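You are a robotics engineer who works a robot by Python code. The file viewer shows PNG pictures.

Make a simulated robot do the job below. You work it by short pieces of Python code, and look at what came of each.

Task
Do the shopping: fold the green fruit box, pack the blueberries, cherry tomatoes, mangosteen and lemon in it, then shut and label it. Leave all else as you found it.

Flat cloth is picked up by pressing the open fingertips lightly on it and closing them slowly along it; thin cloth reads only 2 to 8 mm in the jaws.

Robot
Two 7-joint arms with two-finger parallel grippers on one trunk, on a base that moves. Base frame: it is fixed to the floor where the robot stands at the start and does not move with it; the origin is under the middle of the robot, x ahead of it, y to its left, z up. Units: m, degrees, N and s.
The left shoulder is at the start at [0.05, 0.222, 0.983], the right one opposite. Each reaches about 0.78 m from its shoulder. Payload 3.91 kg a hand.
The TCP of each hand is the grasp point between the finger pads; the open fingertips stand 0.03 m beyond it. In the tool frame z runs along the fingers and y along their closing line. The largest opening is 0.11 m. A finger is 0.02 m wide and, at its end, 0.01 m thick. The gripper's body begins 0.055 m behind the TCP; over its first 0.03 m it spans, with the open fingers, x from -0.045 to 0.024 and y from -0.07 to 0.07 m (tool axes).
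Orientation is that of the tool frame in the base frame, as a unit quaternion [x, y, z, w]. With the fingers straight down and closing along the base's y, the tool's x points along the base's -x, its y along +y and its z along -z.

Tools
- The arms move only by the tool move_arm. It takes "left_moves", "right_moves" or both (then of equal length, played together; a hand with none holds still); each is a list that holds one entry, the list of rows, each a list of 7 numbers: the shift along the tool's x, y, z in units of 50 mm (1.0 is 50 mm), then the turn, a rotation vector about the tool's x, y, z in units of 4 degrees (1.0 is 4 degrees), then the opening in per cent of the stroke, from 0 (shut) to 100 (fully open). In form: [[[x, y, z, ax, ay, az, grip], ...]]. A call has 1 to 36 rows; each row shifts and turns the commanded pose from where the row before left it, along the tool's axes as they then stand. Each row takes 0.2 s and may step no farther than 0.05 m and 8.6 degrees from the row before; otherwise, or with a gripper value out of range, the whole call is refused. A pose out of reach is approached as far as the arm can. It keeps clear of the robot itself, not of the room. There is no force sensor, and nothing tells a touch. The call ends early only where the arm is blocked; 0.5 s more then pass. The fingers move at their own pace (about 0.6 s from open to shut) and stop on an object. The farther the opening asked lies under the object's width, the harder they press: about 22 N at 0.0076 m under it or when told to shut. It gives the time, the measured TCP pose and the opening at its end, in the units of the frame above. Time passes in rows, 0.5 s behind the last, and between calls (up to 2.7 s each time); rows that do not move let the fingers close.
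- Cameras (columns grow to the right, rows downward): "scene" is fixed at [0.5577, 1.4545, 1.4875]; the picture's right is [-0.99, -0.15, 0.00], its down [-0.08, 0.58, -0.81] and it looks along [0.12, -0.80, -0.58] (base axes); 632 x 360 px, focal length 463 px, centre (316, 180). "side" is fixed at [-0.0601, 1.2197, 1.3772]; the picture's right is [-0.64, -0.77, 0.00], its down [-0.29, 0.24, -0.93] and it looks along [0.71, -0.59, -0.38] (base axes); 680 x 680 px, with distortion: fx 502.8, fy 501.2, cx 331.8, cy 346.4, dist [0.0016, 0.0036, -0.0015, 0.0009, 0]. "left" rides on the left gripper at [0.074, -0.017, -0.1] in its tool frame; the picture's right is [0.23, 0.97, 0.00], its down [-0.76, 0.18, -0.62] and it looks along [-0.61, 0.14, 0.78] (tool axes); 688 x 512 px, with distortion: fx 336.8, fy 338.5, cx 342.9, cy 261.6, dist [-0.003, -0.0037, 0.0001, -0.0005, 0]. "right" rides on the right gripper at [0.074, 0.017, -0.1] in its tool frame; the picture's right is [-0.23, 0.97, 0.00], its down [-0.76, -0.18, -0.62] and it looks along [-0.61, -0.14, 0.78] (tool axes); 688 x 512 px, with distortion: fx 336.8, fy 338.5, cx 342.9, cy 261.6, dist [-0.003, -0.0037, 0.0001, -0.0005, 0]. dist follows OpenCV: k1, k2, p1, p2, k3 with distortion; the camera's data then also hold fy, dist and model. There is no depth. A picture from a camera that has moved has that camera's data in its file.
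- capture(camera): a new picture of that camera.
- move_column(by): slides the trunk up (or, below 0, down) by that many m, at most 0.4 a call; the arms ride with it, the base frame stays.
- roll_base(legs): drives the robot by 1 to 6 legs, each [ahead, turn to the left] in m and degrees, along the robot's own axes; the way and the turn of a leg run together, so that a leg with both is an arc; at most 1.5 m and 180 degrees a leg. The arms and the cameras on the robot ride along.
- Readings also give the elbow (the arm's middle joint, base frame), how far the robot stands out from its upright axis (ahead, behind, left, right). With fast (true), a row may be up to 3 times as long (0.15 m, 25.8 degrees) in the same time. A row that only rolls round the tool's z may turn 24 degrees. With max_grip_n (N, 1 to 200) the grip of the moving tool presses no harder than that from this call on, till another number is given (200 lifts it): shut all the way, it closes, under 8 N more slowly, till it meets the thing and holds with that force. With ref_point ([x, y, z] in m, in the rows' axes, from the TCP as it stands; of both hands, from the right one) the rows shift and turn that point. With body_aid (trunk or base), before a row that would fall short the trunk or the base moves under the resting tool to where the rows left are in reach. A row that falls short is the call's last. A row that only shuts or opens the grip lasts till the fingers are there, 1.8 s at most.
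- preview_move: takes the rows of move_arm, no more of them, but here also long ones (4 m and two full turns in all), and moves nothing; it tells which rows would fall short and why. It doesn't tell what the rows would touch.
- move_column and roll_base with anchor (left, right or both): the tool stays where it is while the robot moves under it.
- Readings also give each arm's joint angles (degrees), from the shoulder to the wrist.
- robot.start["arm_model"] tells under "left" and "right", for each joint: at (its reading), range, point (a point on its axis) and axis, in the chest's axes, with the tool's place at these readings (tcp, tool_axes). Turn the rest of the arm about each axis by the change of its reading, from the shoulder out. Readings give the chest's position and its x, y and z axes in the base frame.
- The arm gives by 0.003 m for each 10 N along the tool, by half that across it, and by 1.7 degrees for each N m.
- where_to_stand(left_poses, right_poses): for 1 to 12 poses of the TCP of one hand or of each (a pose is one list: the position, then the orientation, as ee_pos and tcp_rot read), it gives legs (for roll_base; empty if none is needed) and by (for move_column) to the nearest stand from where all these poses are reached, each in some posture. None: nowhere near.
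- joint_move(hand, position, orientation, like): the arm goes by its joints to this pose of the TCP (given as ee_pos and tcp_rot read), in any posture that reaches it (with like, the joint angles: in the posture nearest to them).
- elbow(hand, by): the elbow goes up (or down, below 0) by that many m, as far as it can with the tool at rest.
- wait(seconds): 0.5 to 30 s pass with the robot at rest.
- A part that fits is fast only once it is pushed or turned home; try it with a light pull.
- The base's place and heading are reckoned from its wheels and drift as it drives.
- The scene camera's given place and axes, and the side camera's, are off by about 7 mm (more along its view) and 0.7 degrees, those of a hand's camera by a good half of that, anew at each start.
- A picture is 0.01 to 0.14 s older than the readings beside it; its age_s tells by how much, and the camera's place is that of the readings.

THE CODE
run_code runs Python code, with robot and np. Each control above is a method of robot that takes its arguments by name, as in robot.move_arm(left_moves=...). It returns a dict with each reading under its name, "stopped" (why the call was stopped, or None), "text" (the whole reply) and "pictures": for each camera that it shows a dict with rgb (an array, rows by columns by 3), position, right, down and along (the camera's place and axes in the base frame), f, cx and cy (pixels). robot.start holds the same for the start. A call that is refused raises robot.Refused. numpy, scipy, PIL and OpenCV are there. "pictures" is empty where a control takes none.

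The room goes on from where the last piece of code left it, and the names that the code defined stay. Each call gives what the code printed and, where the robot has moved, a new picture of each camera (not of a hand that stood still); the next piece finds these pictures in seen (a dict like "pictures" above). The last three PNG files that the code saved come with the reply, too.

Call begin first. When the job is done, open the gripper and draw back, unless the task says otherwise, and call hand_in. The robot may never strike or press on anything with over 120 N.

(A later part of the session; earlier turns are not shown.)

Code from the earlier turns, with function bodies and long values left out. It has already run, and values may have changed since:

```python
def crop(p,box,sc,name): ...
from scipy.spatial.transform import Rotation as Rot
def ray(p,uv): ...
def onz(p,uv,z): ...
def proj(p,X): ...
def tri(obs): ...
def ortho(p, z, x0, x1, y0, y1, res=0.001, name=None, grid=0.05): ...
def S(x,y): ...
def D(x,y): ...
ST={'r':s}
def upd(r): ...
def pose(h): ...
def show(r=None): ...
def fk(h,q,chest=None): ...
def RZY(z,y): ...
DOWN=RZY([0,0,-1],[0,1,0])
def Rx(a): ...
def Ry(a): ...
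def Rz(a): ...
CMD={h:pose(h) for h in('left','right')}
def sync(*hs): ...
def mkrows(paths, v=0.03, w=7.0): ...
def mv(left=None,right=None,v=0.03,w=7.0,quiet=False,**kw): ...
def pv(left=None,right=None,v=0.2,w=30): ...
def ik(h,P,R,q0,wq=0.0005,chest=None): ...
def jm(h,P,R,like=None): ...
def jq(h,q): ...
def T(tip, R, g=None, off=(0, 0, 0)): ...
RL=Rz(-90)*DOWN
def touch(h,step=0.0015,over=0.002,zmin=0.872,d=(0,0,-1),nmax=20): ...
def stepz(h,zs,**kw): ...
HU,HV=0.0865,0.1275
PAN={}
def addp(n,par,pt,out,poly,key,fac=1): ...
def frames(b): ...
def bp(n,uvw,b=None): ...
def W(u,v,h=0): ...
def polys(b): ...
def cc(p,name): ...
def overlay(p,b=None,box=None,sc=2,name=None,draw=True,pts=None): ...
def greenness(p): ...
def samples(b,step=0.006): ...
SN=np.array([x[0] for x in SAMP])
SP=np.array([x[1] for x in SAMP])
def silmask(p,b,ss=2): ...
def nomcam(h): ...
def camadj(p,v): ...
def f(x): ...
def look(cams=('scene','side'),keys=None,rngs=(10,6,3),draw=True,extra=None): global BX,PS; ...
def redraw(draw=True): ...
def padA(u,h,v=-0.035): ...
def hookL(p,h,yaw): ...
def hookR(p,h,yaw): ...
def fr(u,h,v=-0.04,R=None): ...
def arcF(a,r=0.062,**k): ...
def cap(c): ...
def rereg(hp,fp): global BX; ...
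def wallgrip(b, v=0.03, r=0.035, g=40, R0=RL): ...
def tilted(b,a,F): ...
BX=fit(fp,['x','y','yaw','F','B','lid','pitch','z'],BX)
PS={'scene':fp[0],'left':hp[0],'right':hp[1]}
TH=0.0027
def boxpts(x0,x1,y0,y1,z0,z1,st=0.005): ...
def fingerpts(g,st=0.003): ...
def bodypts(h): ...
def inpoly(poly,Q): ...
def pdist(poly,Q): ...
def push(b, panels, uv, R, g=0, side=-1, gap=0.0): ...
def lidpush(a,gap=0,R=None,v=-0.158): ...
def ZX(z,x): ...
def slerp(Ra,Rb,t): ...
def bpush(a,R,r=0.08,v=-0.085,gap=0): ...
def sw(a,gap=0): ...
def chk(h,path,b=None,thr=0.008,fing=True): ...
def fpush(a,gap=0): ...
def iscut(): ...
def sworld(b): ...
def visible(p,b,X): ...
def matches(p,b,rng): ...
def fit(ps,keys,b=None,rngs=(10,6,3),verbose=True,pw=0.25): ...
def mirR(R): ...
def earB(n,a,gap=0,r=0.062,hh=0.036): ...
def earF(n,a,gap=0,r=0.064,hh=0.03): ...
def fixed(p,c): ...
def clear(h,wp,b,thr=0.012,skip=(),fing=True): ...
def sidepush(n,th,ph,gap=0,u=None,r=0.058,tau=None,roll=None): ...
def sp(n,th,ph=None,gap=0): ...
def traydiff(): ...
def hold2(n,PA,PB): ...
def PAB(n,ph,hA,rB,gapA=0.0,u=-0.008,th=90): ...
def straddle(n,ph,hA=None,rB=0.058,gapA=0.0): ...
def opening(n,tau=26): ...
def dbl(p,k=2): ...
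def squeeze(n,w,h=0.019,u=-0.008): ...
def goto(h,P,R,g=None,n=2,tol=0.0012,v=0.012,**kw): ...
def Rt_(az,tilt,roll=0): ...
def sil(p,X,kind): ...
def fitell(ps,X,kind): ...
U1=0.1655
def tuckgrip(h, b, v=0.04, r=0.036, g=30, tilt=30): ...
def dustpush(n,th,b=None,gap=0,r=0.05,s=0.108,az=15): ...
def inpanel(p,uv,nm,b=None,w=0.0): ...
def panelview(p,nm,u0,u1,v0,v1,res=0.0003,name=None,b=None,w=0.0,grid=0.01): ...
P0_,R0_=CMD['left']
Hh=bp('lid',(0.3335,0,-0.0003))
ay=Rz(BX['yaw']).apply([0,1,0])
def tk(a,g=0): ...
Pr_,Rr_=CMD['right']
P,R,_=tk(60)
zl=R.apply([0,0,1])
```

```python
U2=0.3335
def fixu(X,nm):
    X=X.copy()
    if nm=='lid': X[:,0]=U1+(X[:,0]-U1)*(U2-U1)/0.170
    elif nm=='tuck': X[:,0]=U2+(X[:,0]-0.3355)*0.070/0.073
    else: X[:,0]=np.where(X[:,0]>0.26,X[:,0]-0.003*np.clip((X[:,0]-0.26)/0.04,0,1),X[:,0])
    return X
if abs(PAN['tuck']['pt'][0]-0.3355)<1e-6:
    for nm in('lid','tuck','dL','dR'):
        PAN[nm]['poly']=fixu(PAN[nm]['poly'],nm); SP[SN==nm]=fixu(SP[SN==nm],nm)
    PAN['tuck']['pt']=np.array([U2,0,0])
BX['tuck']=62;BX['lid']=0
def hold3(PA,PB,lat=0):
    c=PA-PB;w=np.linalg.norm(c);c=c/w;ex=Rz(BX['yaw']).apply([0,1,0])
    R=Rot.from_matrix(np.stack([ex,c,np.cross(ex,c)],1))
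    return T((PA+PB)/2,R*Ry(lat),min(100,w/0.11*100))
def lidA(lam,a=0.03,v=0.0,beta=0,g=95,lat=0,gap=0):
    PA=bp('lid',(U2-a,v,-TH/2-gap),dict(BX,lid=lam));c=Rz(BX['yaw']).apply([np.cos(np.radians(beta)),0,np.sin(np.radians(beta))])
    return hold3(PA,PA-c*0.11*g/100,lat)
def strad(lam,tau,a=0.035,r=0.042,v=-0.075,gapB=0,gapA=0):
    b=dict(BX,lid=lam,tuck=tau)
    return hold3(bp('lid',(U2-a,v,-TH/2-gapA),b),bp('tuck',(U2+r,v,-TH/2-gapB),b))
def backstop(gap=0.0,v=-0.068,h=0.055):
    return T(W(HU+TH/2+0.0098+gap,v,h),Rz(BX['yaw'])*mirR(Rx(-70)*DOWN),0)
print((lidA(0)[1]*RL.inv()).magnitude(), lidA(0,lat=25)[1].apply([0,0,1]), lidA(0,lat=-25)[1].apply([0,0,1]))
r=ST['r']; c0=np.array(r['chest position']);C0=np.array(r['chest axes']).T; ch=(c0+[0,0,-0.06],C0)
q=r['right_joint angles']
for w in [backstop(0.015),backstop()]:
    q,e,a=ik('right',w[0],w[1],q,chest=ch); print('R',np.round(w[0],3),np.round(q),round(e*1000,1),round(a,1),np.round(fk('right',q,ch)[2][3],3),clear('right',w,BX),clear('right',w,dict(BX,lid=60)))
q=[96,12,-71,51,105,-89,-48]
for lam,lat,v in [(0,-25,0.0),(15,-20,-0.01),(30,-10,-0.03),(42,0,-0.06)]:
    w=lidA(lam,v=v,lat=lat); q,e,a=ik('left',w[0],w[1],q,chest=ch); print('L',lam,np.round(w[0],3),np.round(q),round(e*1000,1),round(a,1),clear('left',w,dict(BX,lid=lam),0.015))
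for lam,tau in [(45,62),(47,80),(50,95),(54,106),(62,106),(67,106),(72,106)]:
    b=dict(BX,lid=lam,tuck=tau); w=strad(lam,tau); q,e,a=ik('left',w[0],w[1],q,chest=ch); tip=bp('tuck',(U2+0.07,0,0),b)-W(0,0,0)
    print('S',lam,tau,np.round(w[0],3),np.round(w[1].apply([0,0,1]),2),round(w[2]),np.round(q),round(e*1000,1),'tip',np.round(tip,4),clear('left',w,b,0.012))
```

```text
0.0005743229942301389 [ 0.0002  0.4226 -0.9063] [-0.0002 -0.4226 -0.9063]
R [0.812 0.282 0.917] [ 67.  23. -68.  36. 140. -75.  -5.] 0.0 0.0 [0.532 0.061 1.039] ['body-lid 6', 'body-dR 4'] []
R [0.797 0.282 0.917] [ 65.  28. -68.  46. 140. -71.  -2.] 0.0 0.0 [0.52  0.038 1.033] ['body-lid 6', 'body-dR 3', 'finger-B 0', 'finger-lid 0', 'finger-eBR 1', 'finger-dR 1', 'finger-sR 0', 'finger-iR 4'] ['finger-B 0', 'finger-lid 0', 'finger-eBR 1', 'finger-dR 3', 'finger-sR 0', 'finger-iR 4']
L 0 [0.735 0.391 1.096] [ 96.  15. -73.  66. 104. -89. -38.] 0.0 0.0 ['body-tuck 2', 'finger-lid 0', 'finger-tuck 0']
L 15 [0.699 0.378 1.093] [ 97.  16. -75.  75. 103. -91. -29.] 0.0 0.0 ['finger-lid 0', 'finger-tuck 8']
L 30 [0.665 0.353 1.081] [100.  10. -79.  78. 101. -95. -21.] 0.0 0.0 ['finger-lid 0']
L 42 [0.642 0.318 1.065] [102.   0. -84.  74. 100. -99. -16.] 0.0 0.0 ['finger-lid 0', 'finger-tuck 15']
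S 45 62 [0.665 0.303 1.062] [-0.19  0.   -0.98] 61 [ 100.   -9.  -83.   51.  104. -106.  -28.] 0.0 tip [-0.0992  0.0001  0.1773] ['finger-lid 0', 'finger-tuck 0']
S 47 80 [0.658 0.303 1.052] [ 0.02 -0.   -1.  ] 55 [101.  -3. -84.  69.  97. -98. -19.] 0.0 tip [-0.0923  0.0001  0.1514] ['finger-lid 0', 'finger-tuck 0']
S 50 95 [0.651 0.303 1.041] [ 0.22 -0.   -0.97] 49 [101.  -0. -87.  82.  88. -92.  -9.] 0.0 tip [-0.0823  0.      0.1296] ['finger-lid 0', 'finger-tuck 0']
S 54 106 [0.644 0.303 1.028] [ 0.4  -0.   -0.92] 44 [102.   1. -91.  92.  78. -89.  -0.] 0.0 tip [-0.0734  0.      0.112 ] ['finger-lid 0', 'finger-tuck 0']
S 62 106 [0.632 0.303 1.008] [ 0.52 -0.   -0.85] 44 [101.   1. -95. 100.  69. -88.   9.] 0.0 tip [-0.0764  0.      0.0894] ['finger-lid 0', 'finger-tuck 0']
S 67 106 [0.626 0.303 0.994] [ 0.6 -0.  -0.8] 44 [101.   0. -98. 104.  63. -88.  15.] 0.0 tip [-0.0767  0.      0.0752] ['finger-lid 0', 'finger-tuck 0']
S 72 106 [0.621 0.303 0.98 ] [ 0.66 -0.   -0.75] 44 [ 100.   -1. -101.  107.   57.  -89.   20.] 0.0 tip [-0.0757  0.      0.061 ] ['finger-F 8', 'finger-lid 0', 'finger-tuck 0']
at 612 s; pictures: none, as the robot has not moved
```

```python
w0=lidA(0,a=0.018,v=0.0,lat=-18,gap=0.008)
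Pr_,Rr_=CMD['right']
mv(left=[(np.array([0.66,0.45,1.22]),Ry(-25)*w0[1],60),(np.array([0.70,0.42,1.25]),w0[1],95)],right=[(np.array([0.74,0.13,1.08]),Rr_,0),(np.array([0.76,0.13,1.08]),backstop()[1],0)])
upd(robot.move_column(by=-0.06)); sync()
pl=[(w0[0]+[0,0.02,0.07],w0[1],95),w0]
chk('left',pl); mv(left=pl,v=0.015)
look(('scene','side','left'),['x','y','yaw','lid','tuck'],rngs=(6,3))
```

```text
left pos [0.7005 0.4192 1.2484] err mm [ 0.5 -0.8 -1.6] deg [-0.2  0.2 -0.5] w 0.1042 J [107.3, 15.8, -71.7, 64.8, 108.2, -103.0, -34.5]
right pos [0.7606 0.1296 1.0821] err mm [ 0.6 -0.4  2.1] deg [ 0.2 -0.3 -0.5] w 0.0 J [69.5, 49.2, -61.6, 56.7, 142.0, -85.5, 4.4]
 chk left 5 [0.743 0.392 1.127] ['finger-lid 7']
 chk left 6 [0.743 0.387 1.11 ] ['finger-lid 7']
left pos [0.7448 0.3883 1.1078] err mm [ 2.1  1.  -1.9] deg [ 0.2 -0.1  0.1] w 0.1042 J [100.8, 9.5, -77.3, 57.0, 103.2, -94.5, -40.2]
n [530, 457, 100] med 0.35 {'x': 0.6989, 'y': 0.3774, 'yaw': 0.0, 'lid': -0.4, 'tuck': 63.6}
at 618 s; pictures: scene, right, left, side, o_scene.png, o_side.png, o_left.png
```

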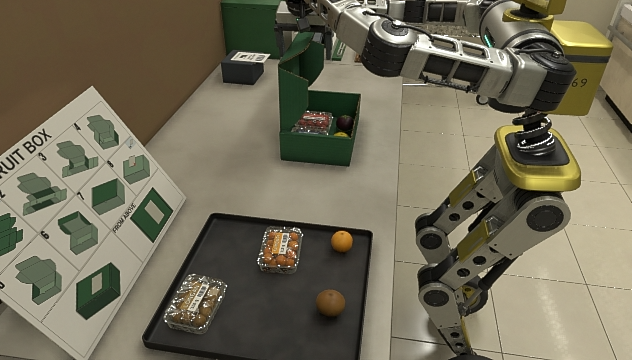

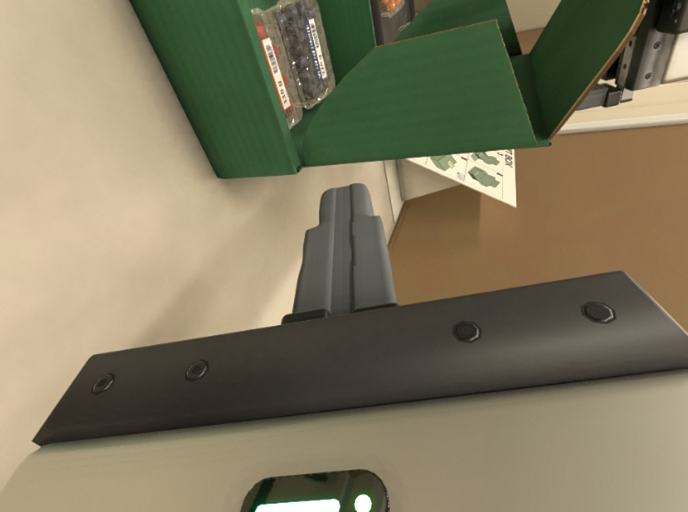

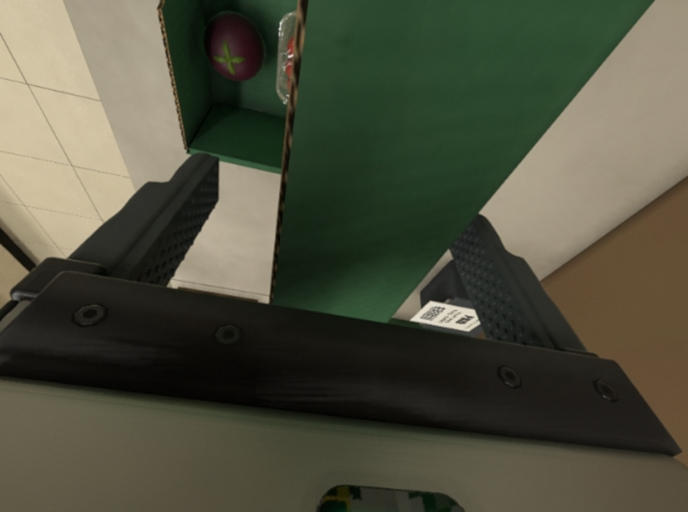

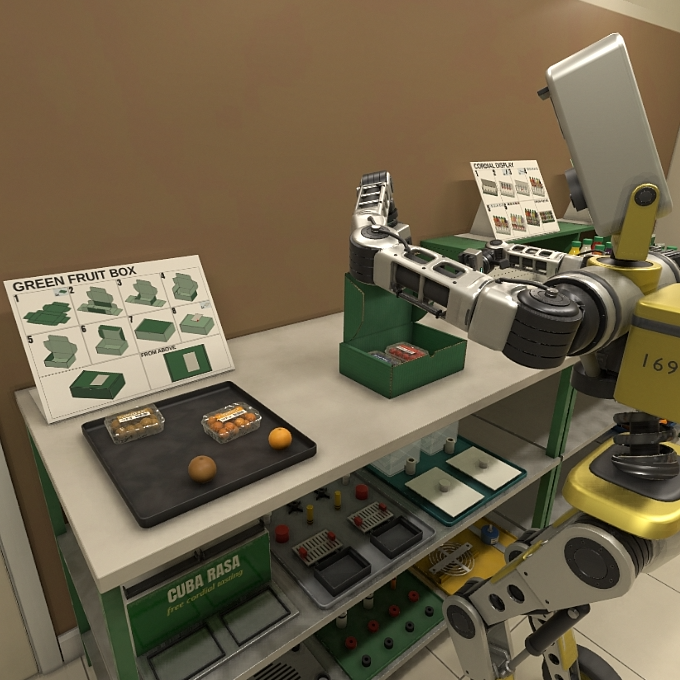

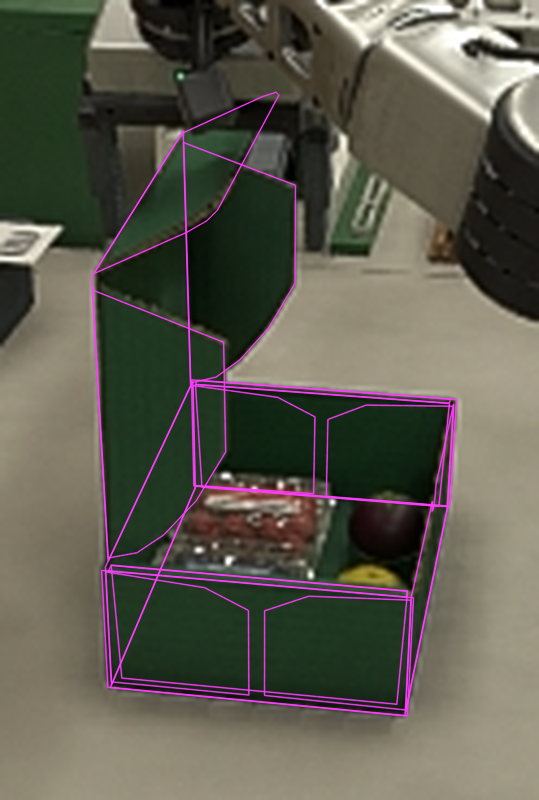

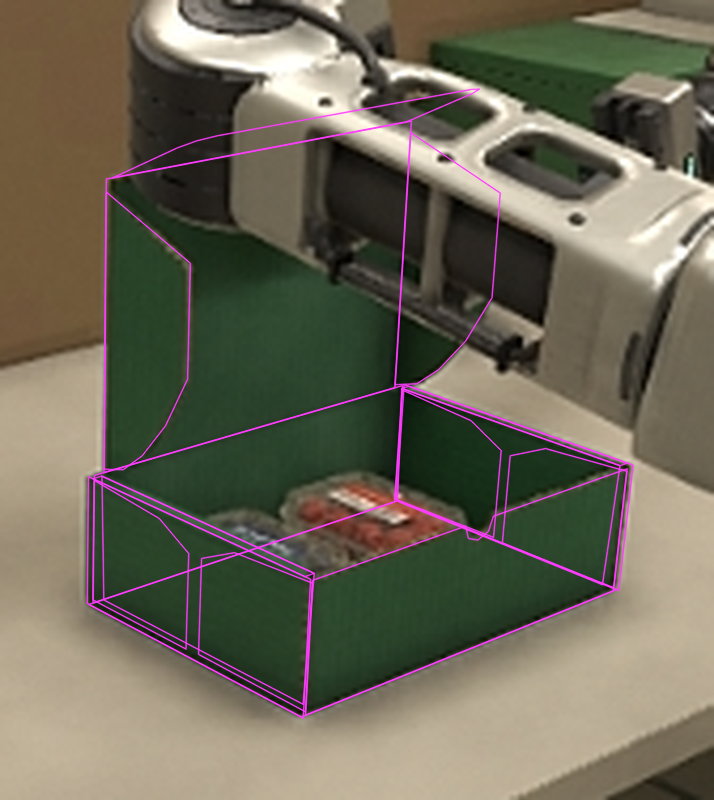

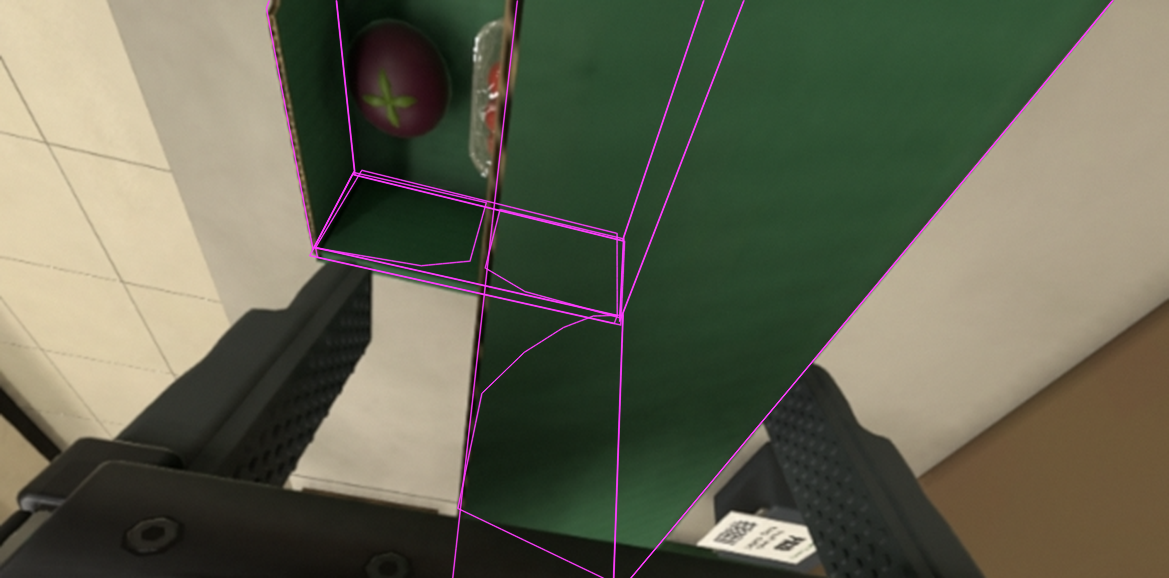

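```python
print(onz(PS['left'],(236,46),0.877)-W(0,0,0))
def ph1(lam): return lidA(lam,a=np.interp(lam,[0,42],[0.018,0.033]),v=np.interp(lam,[0,15,44],[0,-0.01,-0.07]),lat=np.interp(lam,[0,40],[-18,0]))
mv(left=[ph1(l) for l in range(0,33,2)],v=0.01)
BX['lid']=32
look(('scene','side','right'),['x','y','yaw','lid','dL','dR'],rngs=(6,3),draw=False)
```

```text
[-0.0492 -0.0501  0.0248]
left pos [0.6646 0.3359 1.0792] err mm [ 3.7  1.8 -0.2] deg [ 0.  -0.1  0.4] w 0.1046 J [102.1, 3.4, -81.7, 72.6, 100.1, -98.7, -19.9]
n [462, 267, 20] med 0.78 {'x': 0.6883, 'y': 0.369, 'yaw': 1.4, 'lid': 25.5, 'dL': 88.6, 'dR': 99.0}
at 622 s; pictures: scene, left, side, o_scene.png, o_side.png, o_right.png
```

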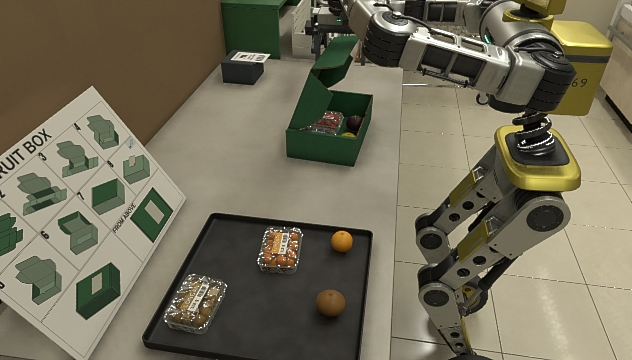

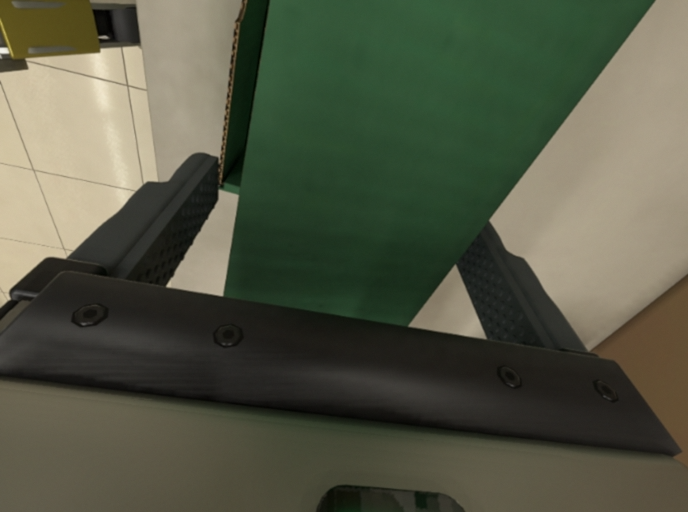

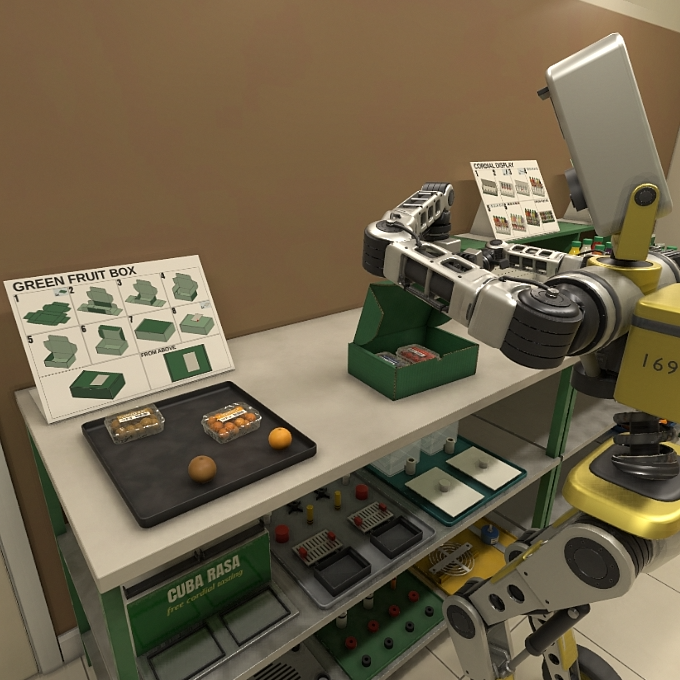

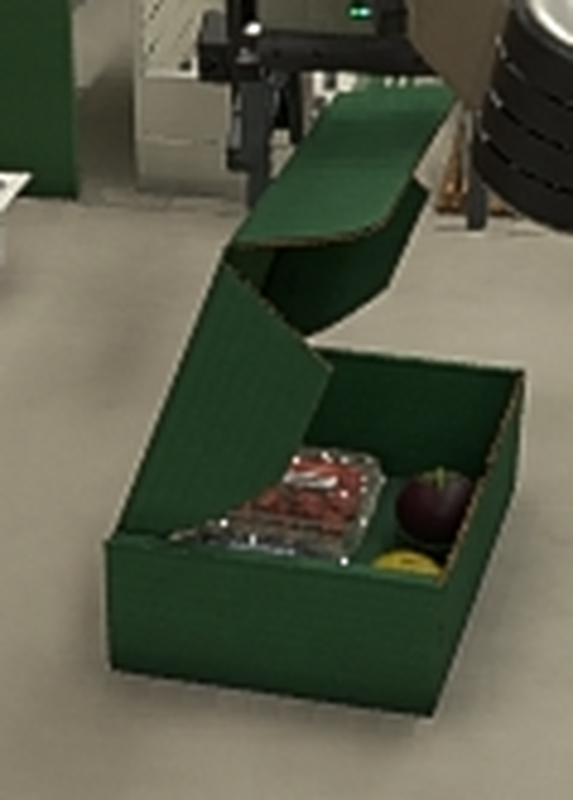

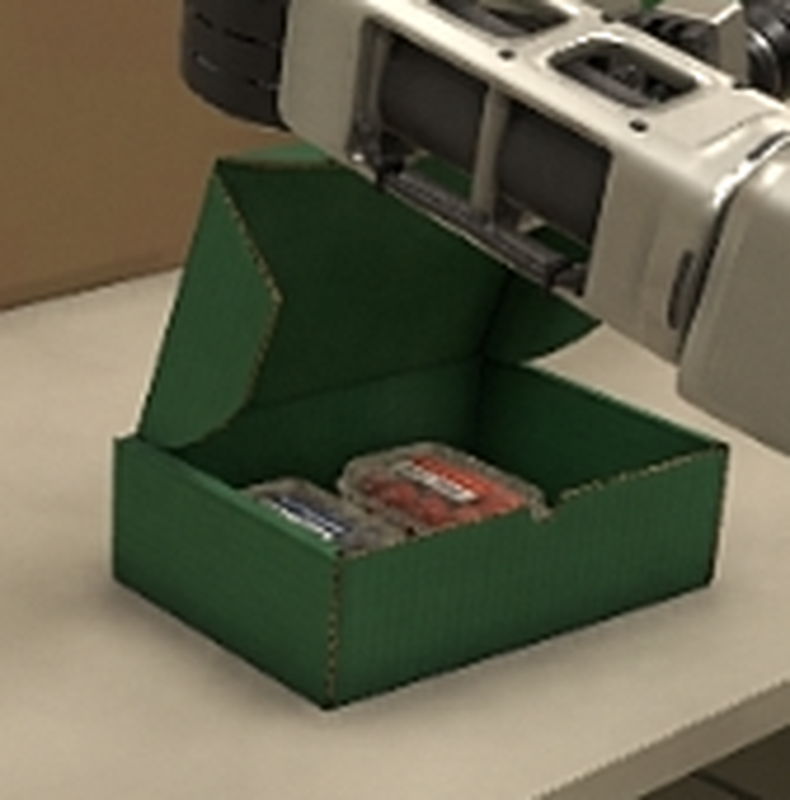

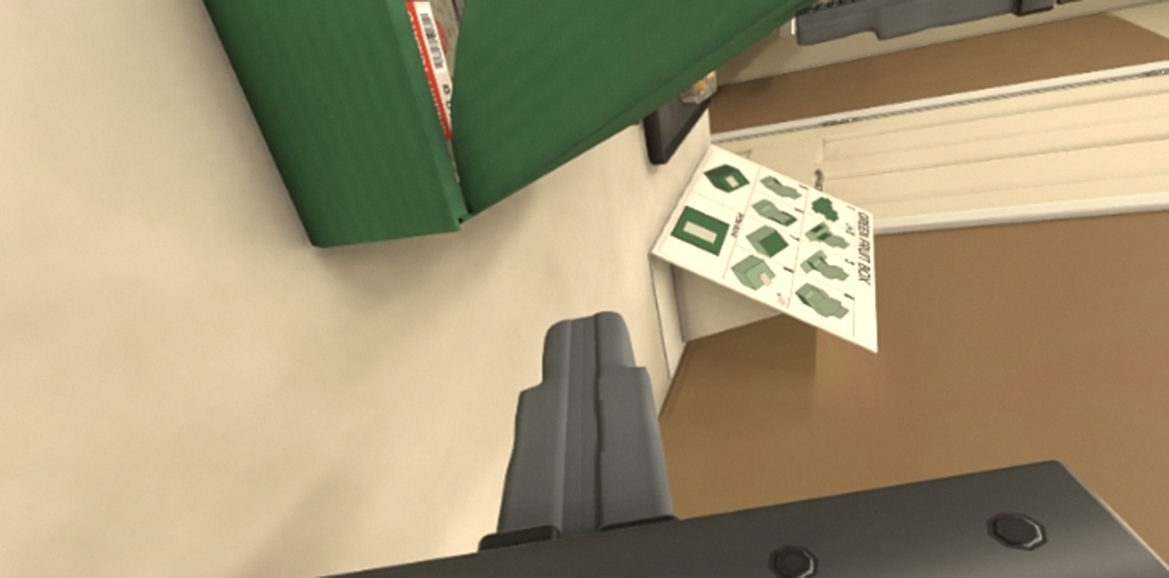

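```python
BX.update(x=0.678,y=0.372,yaw=-6,lid=22,dL=88,dR=88)
look(('scene','side','right','left'),['x','y','yaw','lid'],rngs=(14,10,6,3),draw=False)
BX=fit(list(PS.values()),['x','y','yaw','lid','dL','dR','tuck','B'],BX,rngs=(4,3)); redraw()
crop(PS['right'],(200,0,340,150),6,'a.png')
```

```text
n [526, 448, 167, 60] med 0.28 {'x': 0.6758, 'y': 0.3696, 'yaw': -5.3, 'lid': 21.2}
n [527, 446, 163, 63] med 0.26 {'x': 0.6755, 'y': 0.3697, 'yaw': -5.3, 'lid': 21.8, 'dL': 90.2, 'dR': 86.4, 'tuck': 60.4, 'B': 89.6}
at 622 s; pictures: o_right.png, o_left.png, a.png
```

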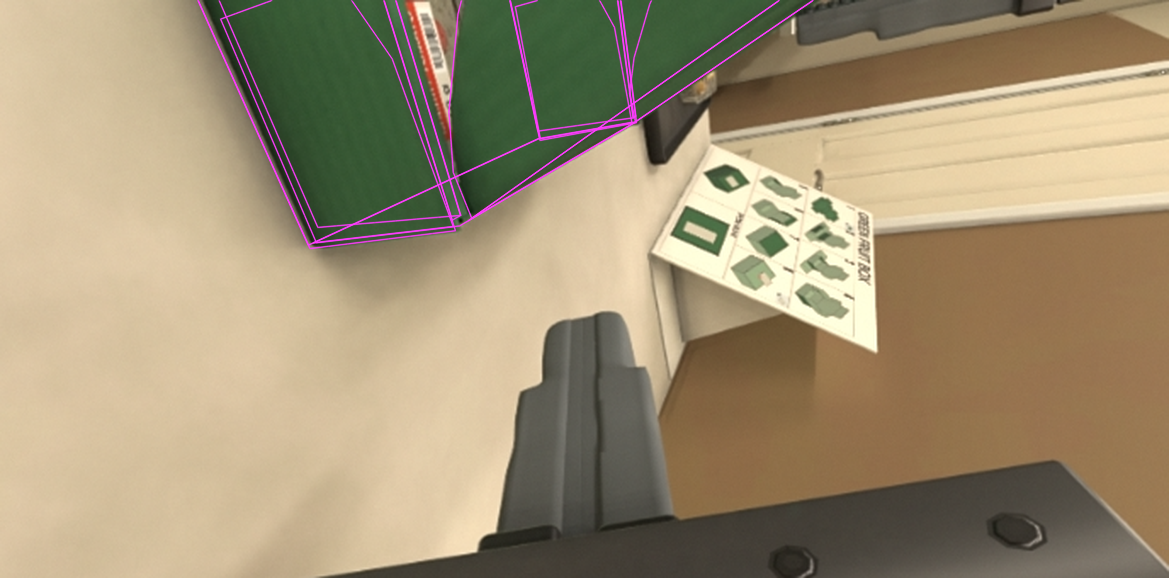

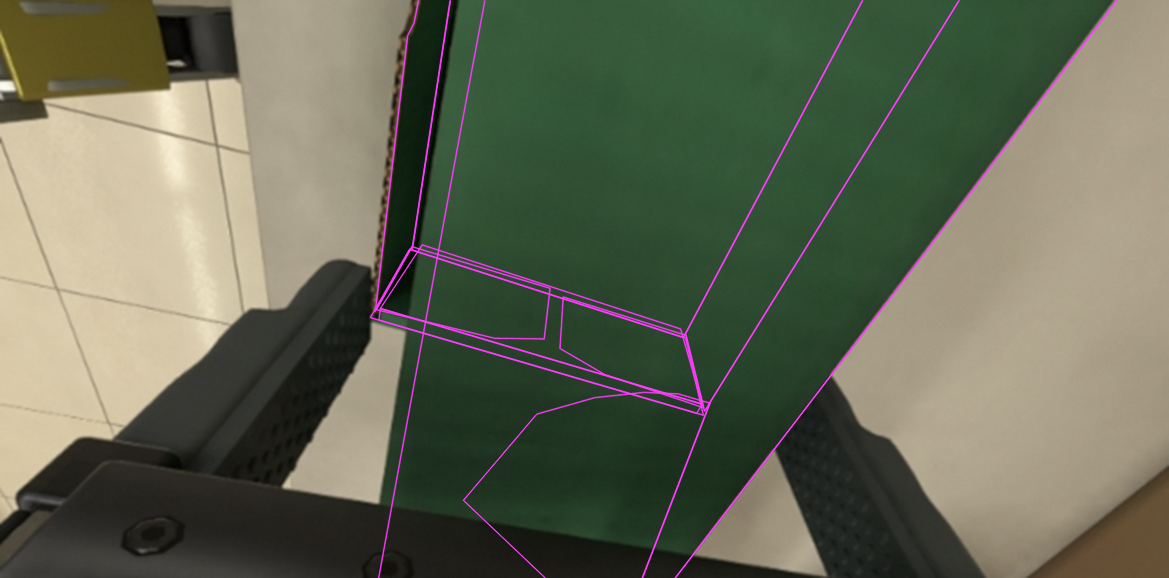

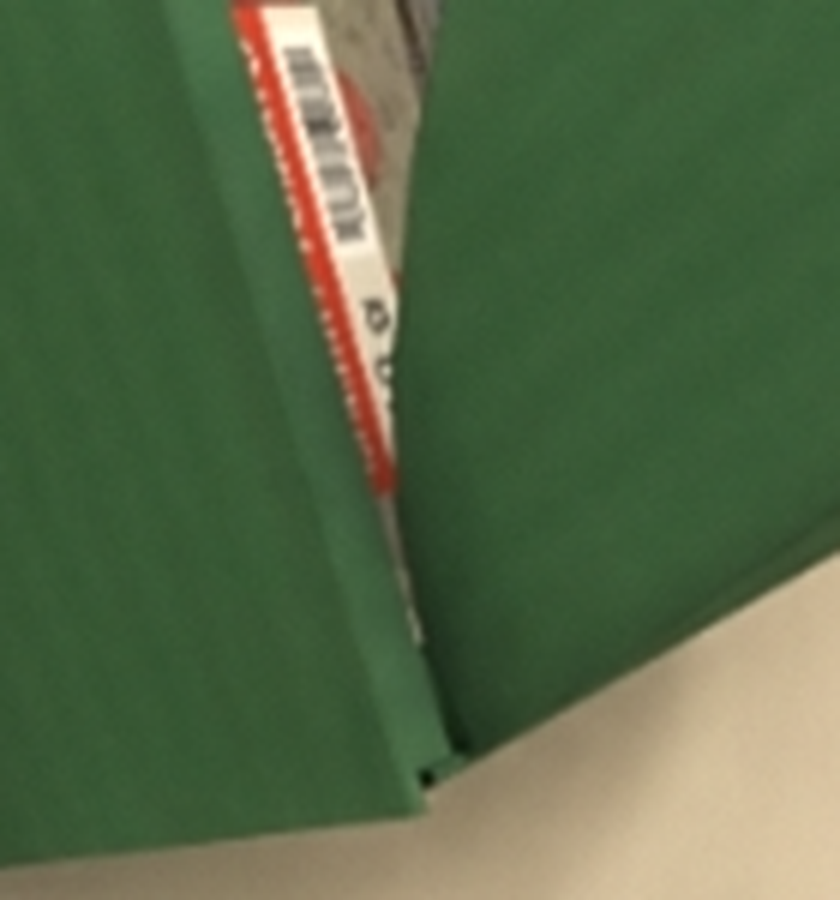

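```python
BX.update(B=90,tuck=62,lid=21.5)
def frontstop(gap=0.0,v=-0.085,h=0.05):
    return T(W(-(HU+TH/2+0.0098+gap),v,h),Rz(BX['yaw'])*mirR(Rx(-70)*DOWN),0)
w=frontstop(0.012)
pr=[(np.array([0.64,0.13,1.0]),w[1],0),(w[0]+[0,-0.07,0.02],w[1],0),w,frontstop(0.0)]
chk('right',pr); pv(right=pr)
mv(right=pr[:3],v=0.025)
goto('right',pr[3][0],pr[3][1],0,v=0.005); show()
look(('scene','side','right','left'),['x','y','yaw','lid'],rngs=(6,3))
```

```text
chk right 15 [0.556 0.232 0.922] ['finger-F 8']
 chk right 18 [0.568 0.266 0.912] ['finger-F 0', 'finger-eFR 1', 'finger-sR 0', 'finger-iR 4']
every row is in reach
right pos [0.5561 0.2665 0.9107] err mm [ 0.2 -0.6 -1.8] deg [-0.2  0.3  0.3] w 0.0 J [43.3, 70.5, -71.9, 120.5, 138.5, -31.4, 5.1]
right [0.5667 0.2661 0.9119] [-1.1  0.1 -0.6] 0.0
t 627.0 stopped None base [0.2081, 0.3772, 1.2] chest [0.21, 0.3736, 1.1394] out [0.519, 0.293, 0.293, 0.56]
  left [0.6647 0.3359 1.0791] z [ 0.    -0.062 -0.998] y [ 1.     0.007 -0.   ] w 0.1048 J [102.0, 3.4, -81.6, 72.5, 100.1, -98.7, -20.0] elb [0.5459, 0.6014, 1.2049]
  right [0.5667 0.2661 0.9119] z [ 0.078  0.935 -0.346] y [0.036 0.344 0.938] w 0.0 J [44.2, 69.0, -71.4, 118.2, 138.5, -33.0, 5.8] elb [0.3656, -0.1142, 1.0534]
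n [538, 415, 246, 56] med 0.34 {'x': 0.6762, 'y': 0.3699, 'yaw': -5.0, 'lid': 21.4}
at 627 s; pictures: scene, right, side, o_side.png, o_right.png, o_left.png
```

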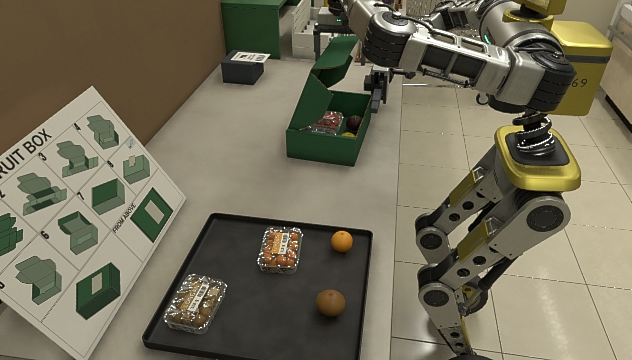

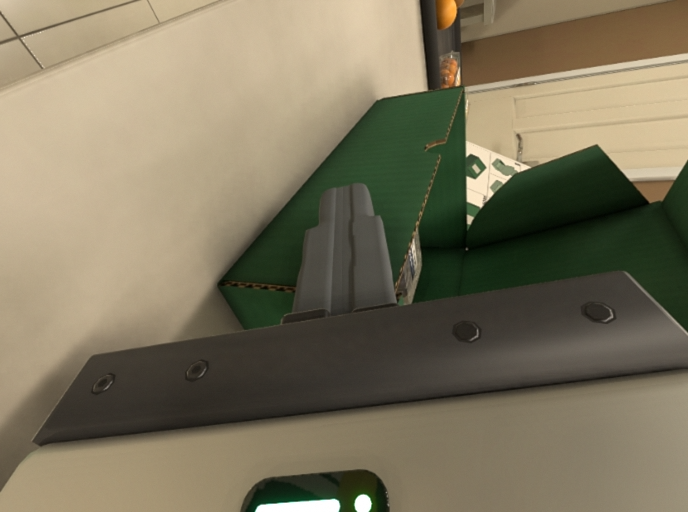

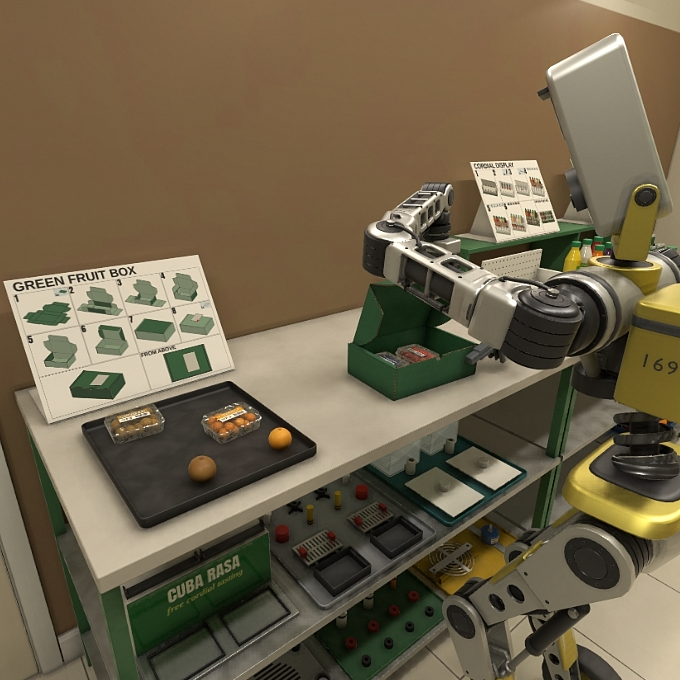

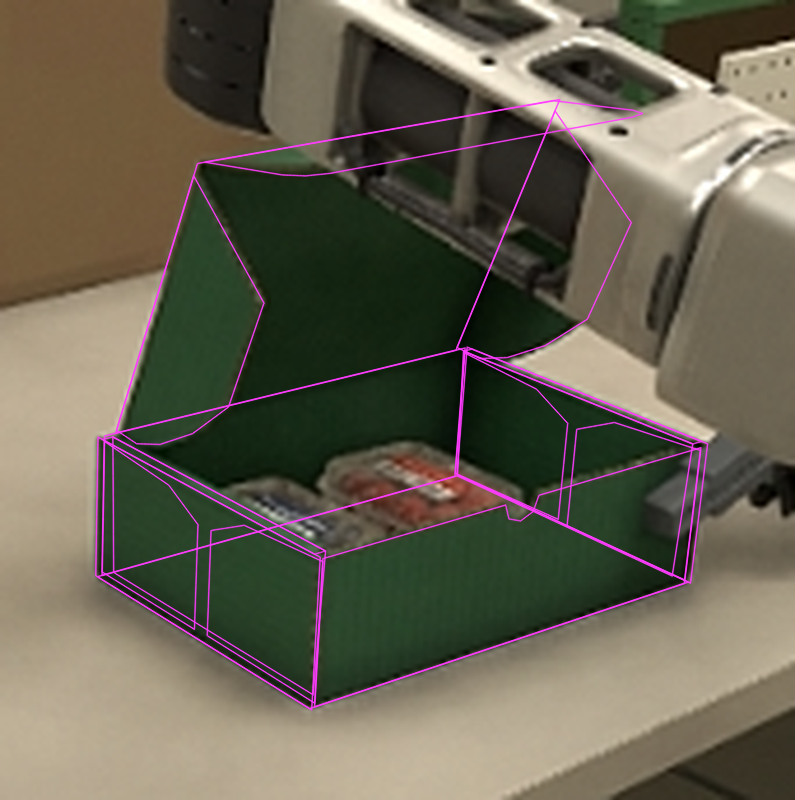

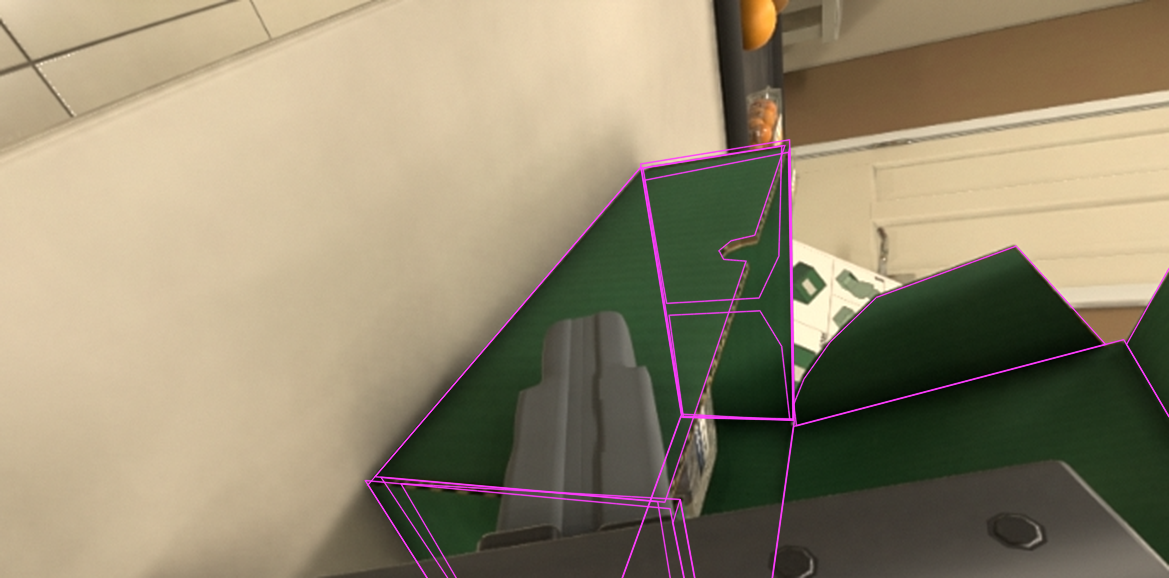

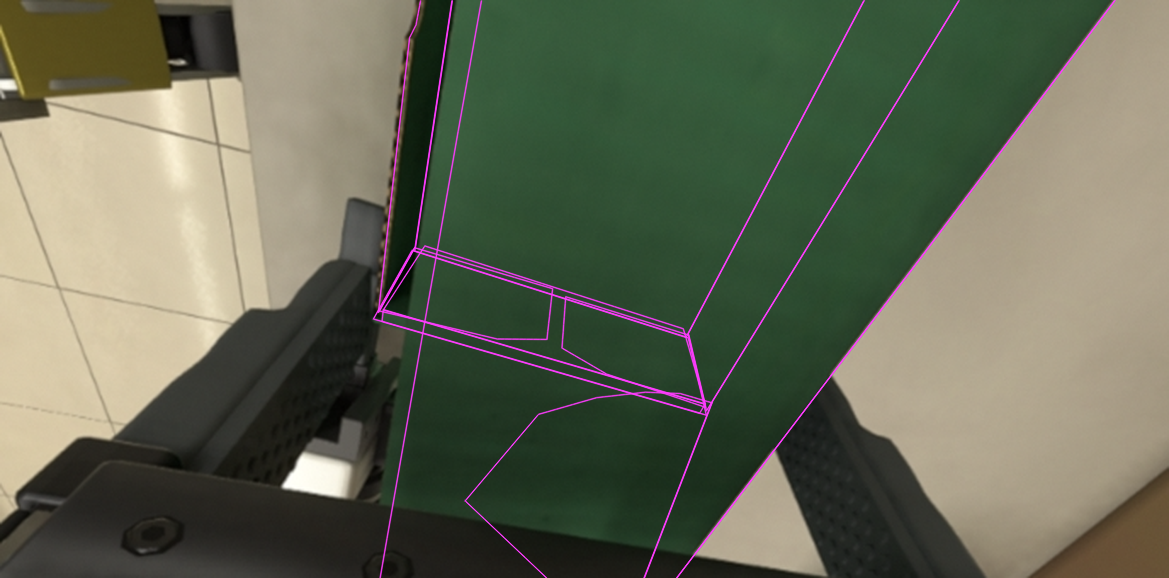

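```python
P,R=pose('left'); tipA=P+R.apply([0,0.11*0.95/2,0.03]); M=frames(BX)['lid']; qa=(tipA-M[:3,3])@M[:3,:3]; print(qa,U2-qa[0])
a0=U2-qa[0]; v0=qa[1]
def ph1(lam): return lidA(lam,a=np.interp(lam,[22,45],[a0,0.035]),v=np.interp(lam,[22,34],[v0,-0.075]),lat=np.interp(lam,[22,30],[-3.6,0]))
mv(left=[ph1(l) for l in range(22,37,2)],v=0.008)
BX['lid']=35
look(('scene','side','right','left'),['x','y','yaw','lid'],rngs=(8,6,3),draw=False)
```

```text
[ 0.291  -0.0318 -0.0031] 0.04254907650265394
left pos [0.6307 0.2971 1.066 ] err mm [ 1.9 -1.6 -1.2] deg [ 0.1 -0.4  0.2] w 0.1048 J [102.6, -3.0, -83.6, 73.3, 100.1, -99.0, -18.6]
n [508, 392, 244, 74] med 0.36 {'x': 0.6755, 'y': 0.3692, 'yaw': -5.3, 'lid': 34.7}
at 630 s; pictures: scene, left, side, o_side.png, o_right.png, o_left.png
```

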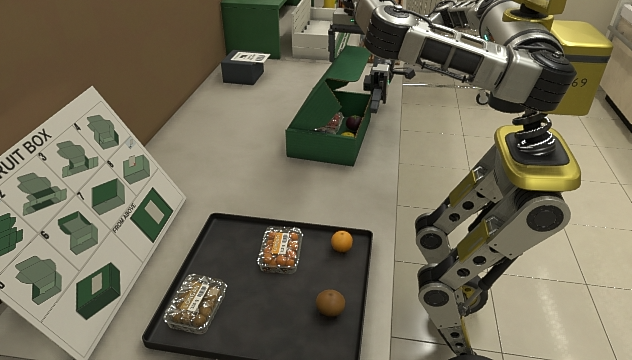

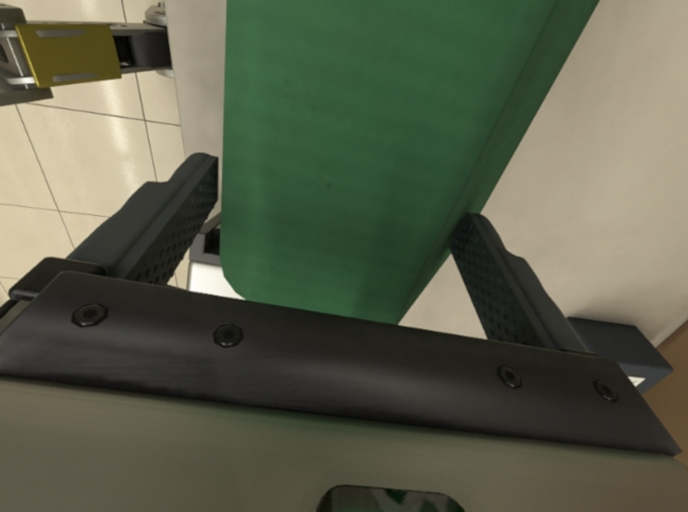

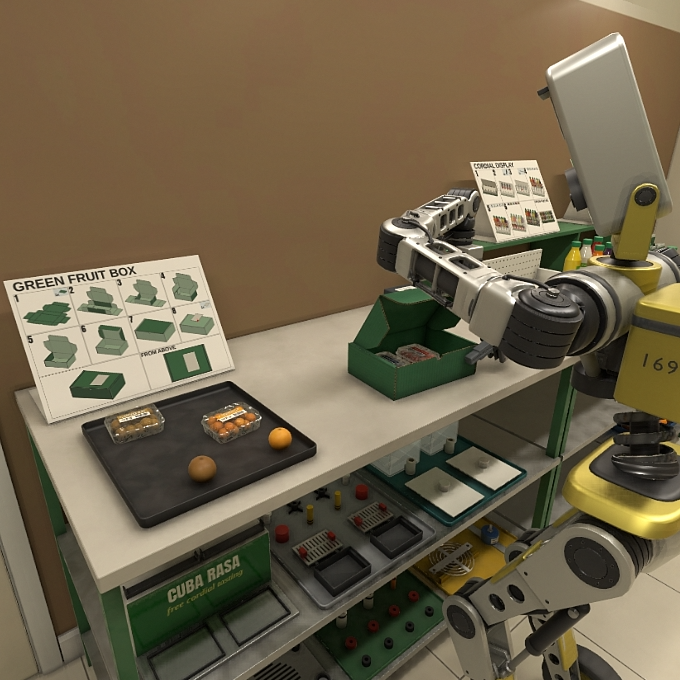

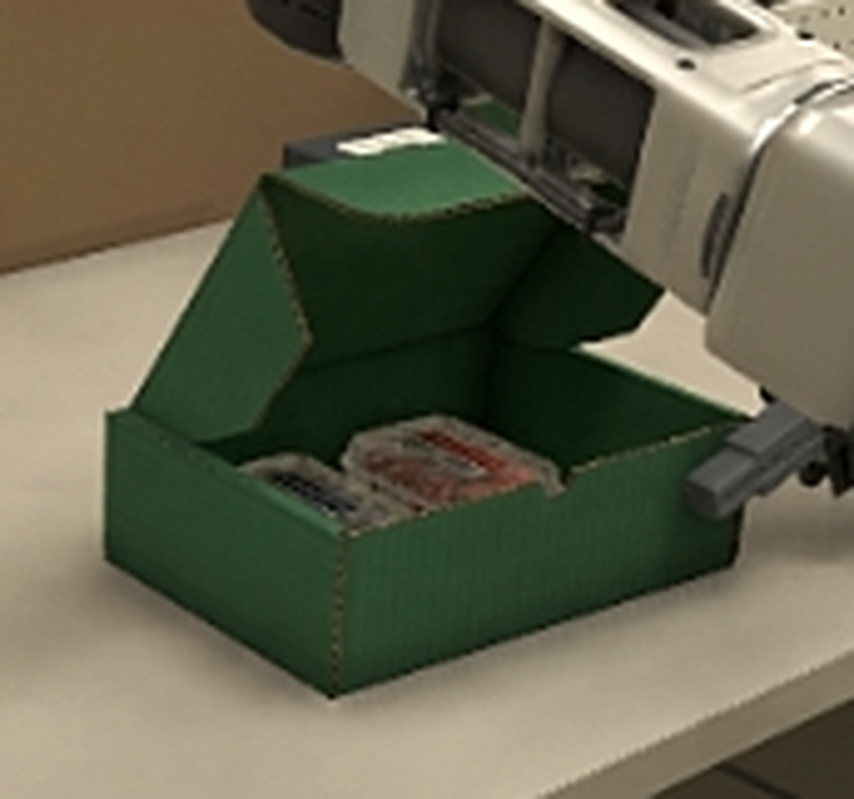

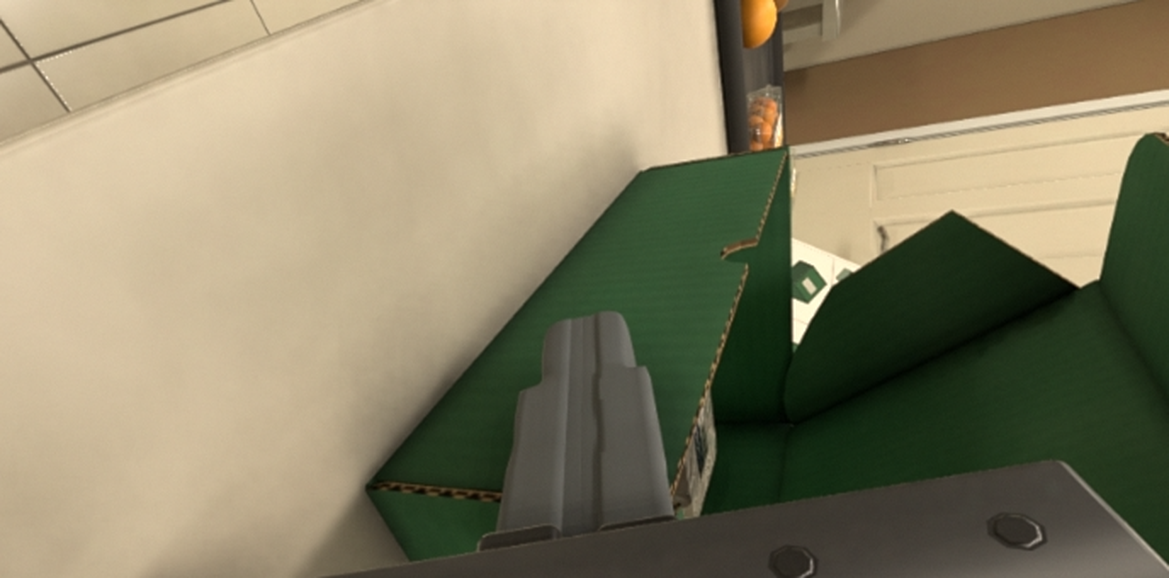

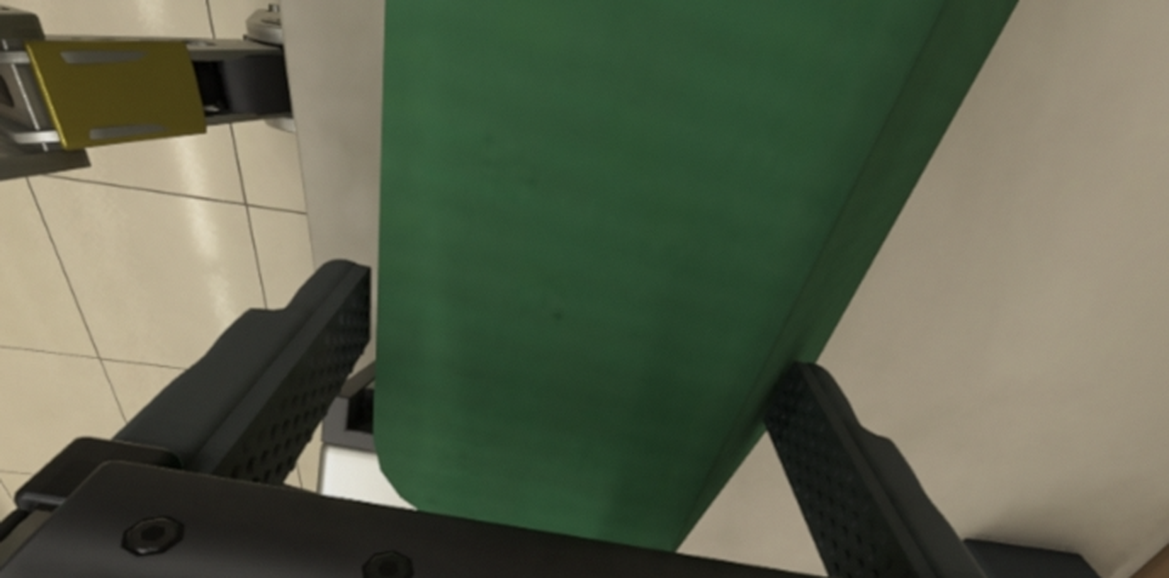

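```python
mv(left=[ph1(l) for l in range(38,53,2)],v=0.008)
BX['lid']=51
look(('scene','side','right','left'),['x','y','yaw','lid','tuck'],rngs=(8,6,3),draw=False)
for w in (lidA(52,a=0.035,v=-0.075,beta=-10),strad(52,62,gapB=0.008),strad(52,62,gapB=0.001)): print(np.round(w[0],3),np.round(w[1].apply([0,0,1]),2),w[2],clear('left',w,dict(BX,lid=52,tuck=62)))
```

```text
left pos [0.6008 0.3003 1.0434] err mm [ 1.6 -0.6 -0.7] deg [ 0.1 -0.6  0.3] w 0.1048 J [100.3, -0.5, -84.1, 83.4, 99.1, -96.7, -11.4]
n [409, 331, 235, 64] med 0.31 {'x': 0.6756, 'y': 0.3697, 'yaw': -5.3, 'lid': 51.7, 'tuck': 60.1}
[0.605 0.301 1.053] [-0.17  0.02 -0.98] 95.00000000000003 ['finger-lid 0']
[0.621 0.299 1.05 ] [-0.17  0.02 -0.99] 65.0788145286151 ['finger-lid 0', 'finger-tuck 7']
[0.62  0.299 1.047] [-0.08  0.01 -1.  ] 61.78464152666603 ['finger-lid 0', 'finger-tuck 0']
at 632 s; pictures: scene, left, side, o_side.png, o_right.png, o_left.png
```

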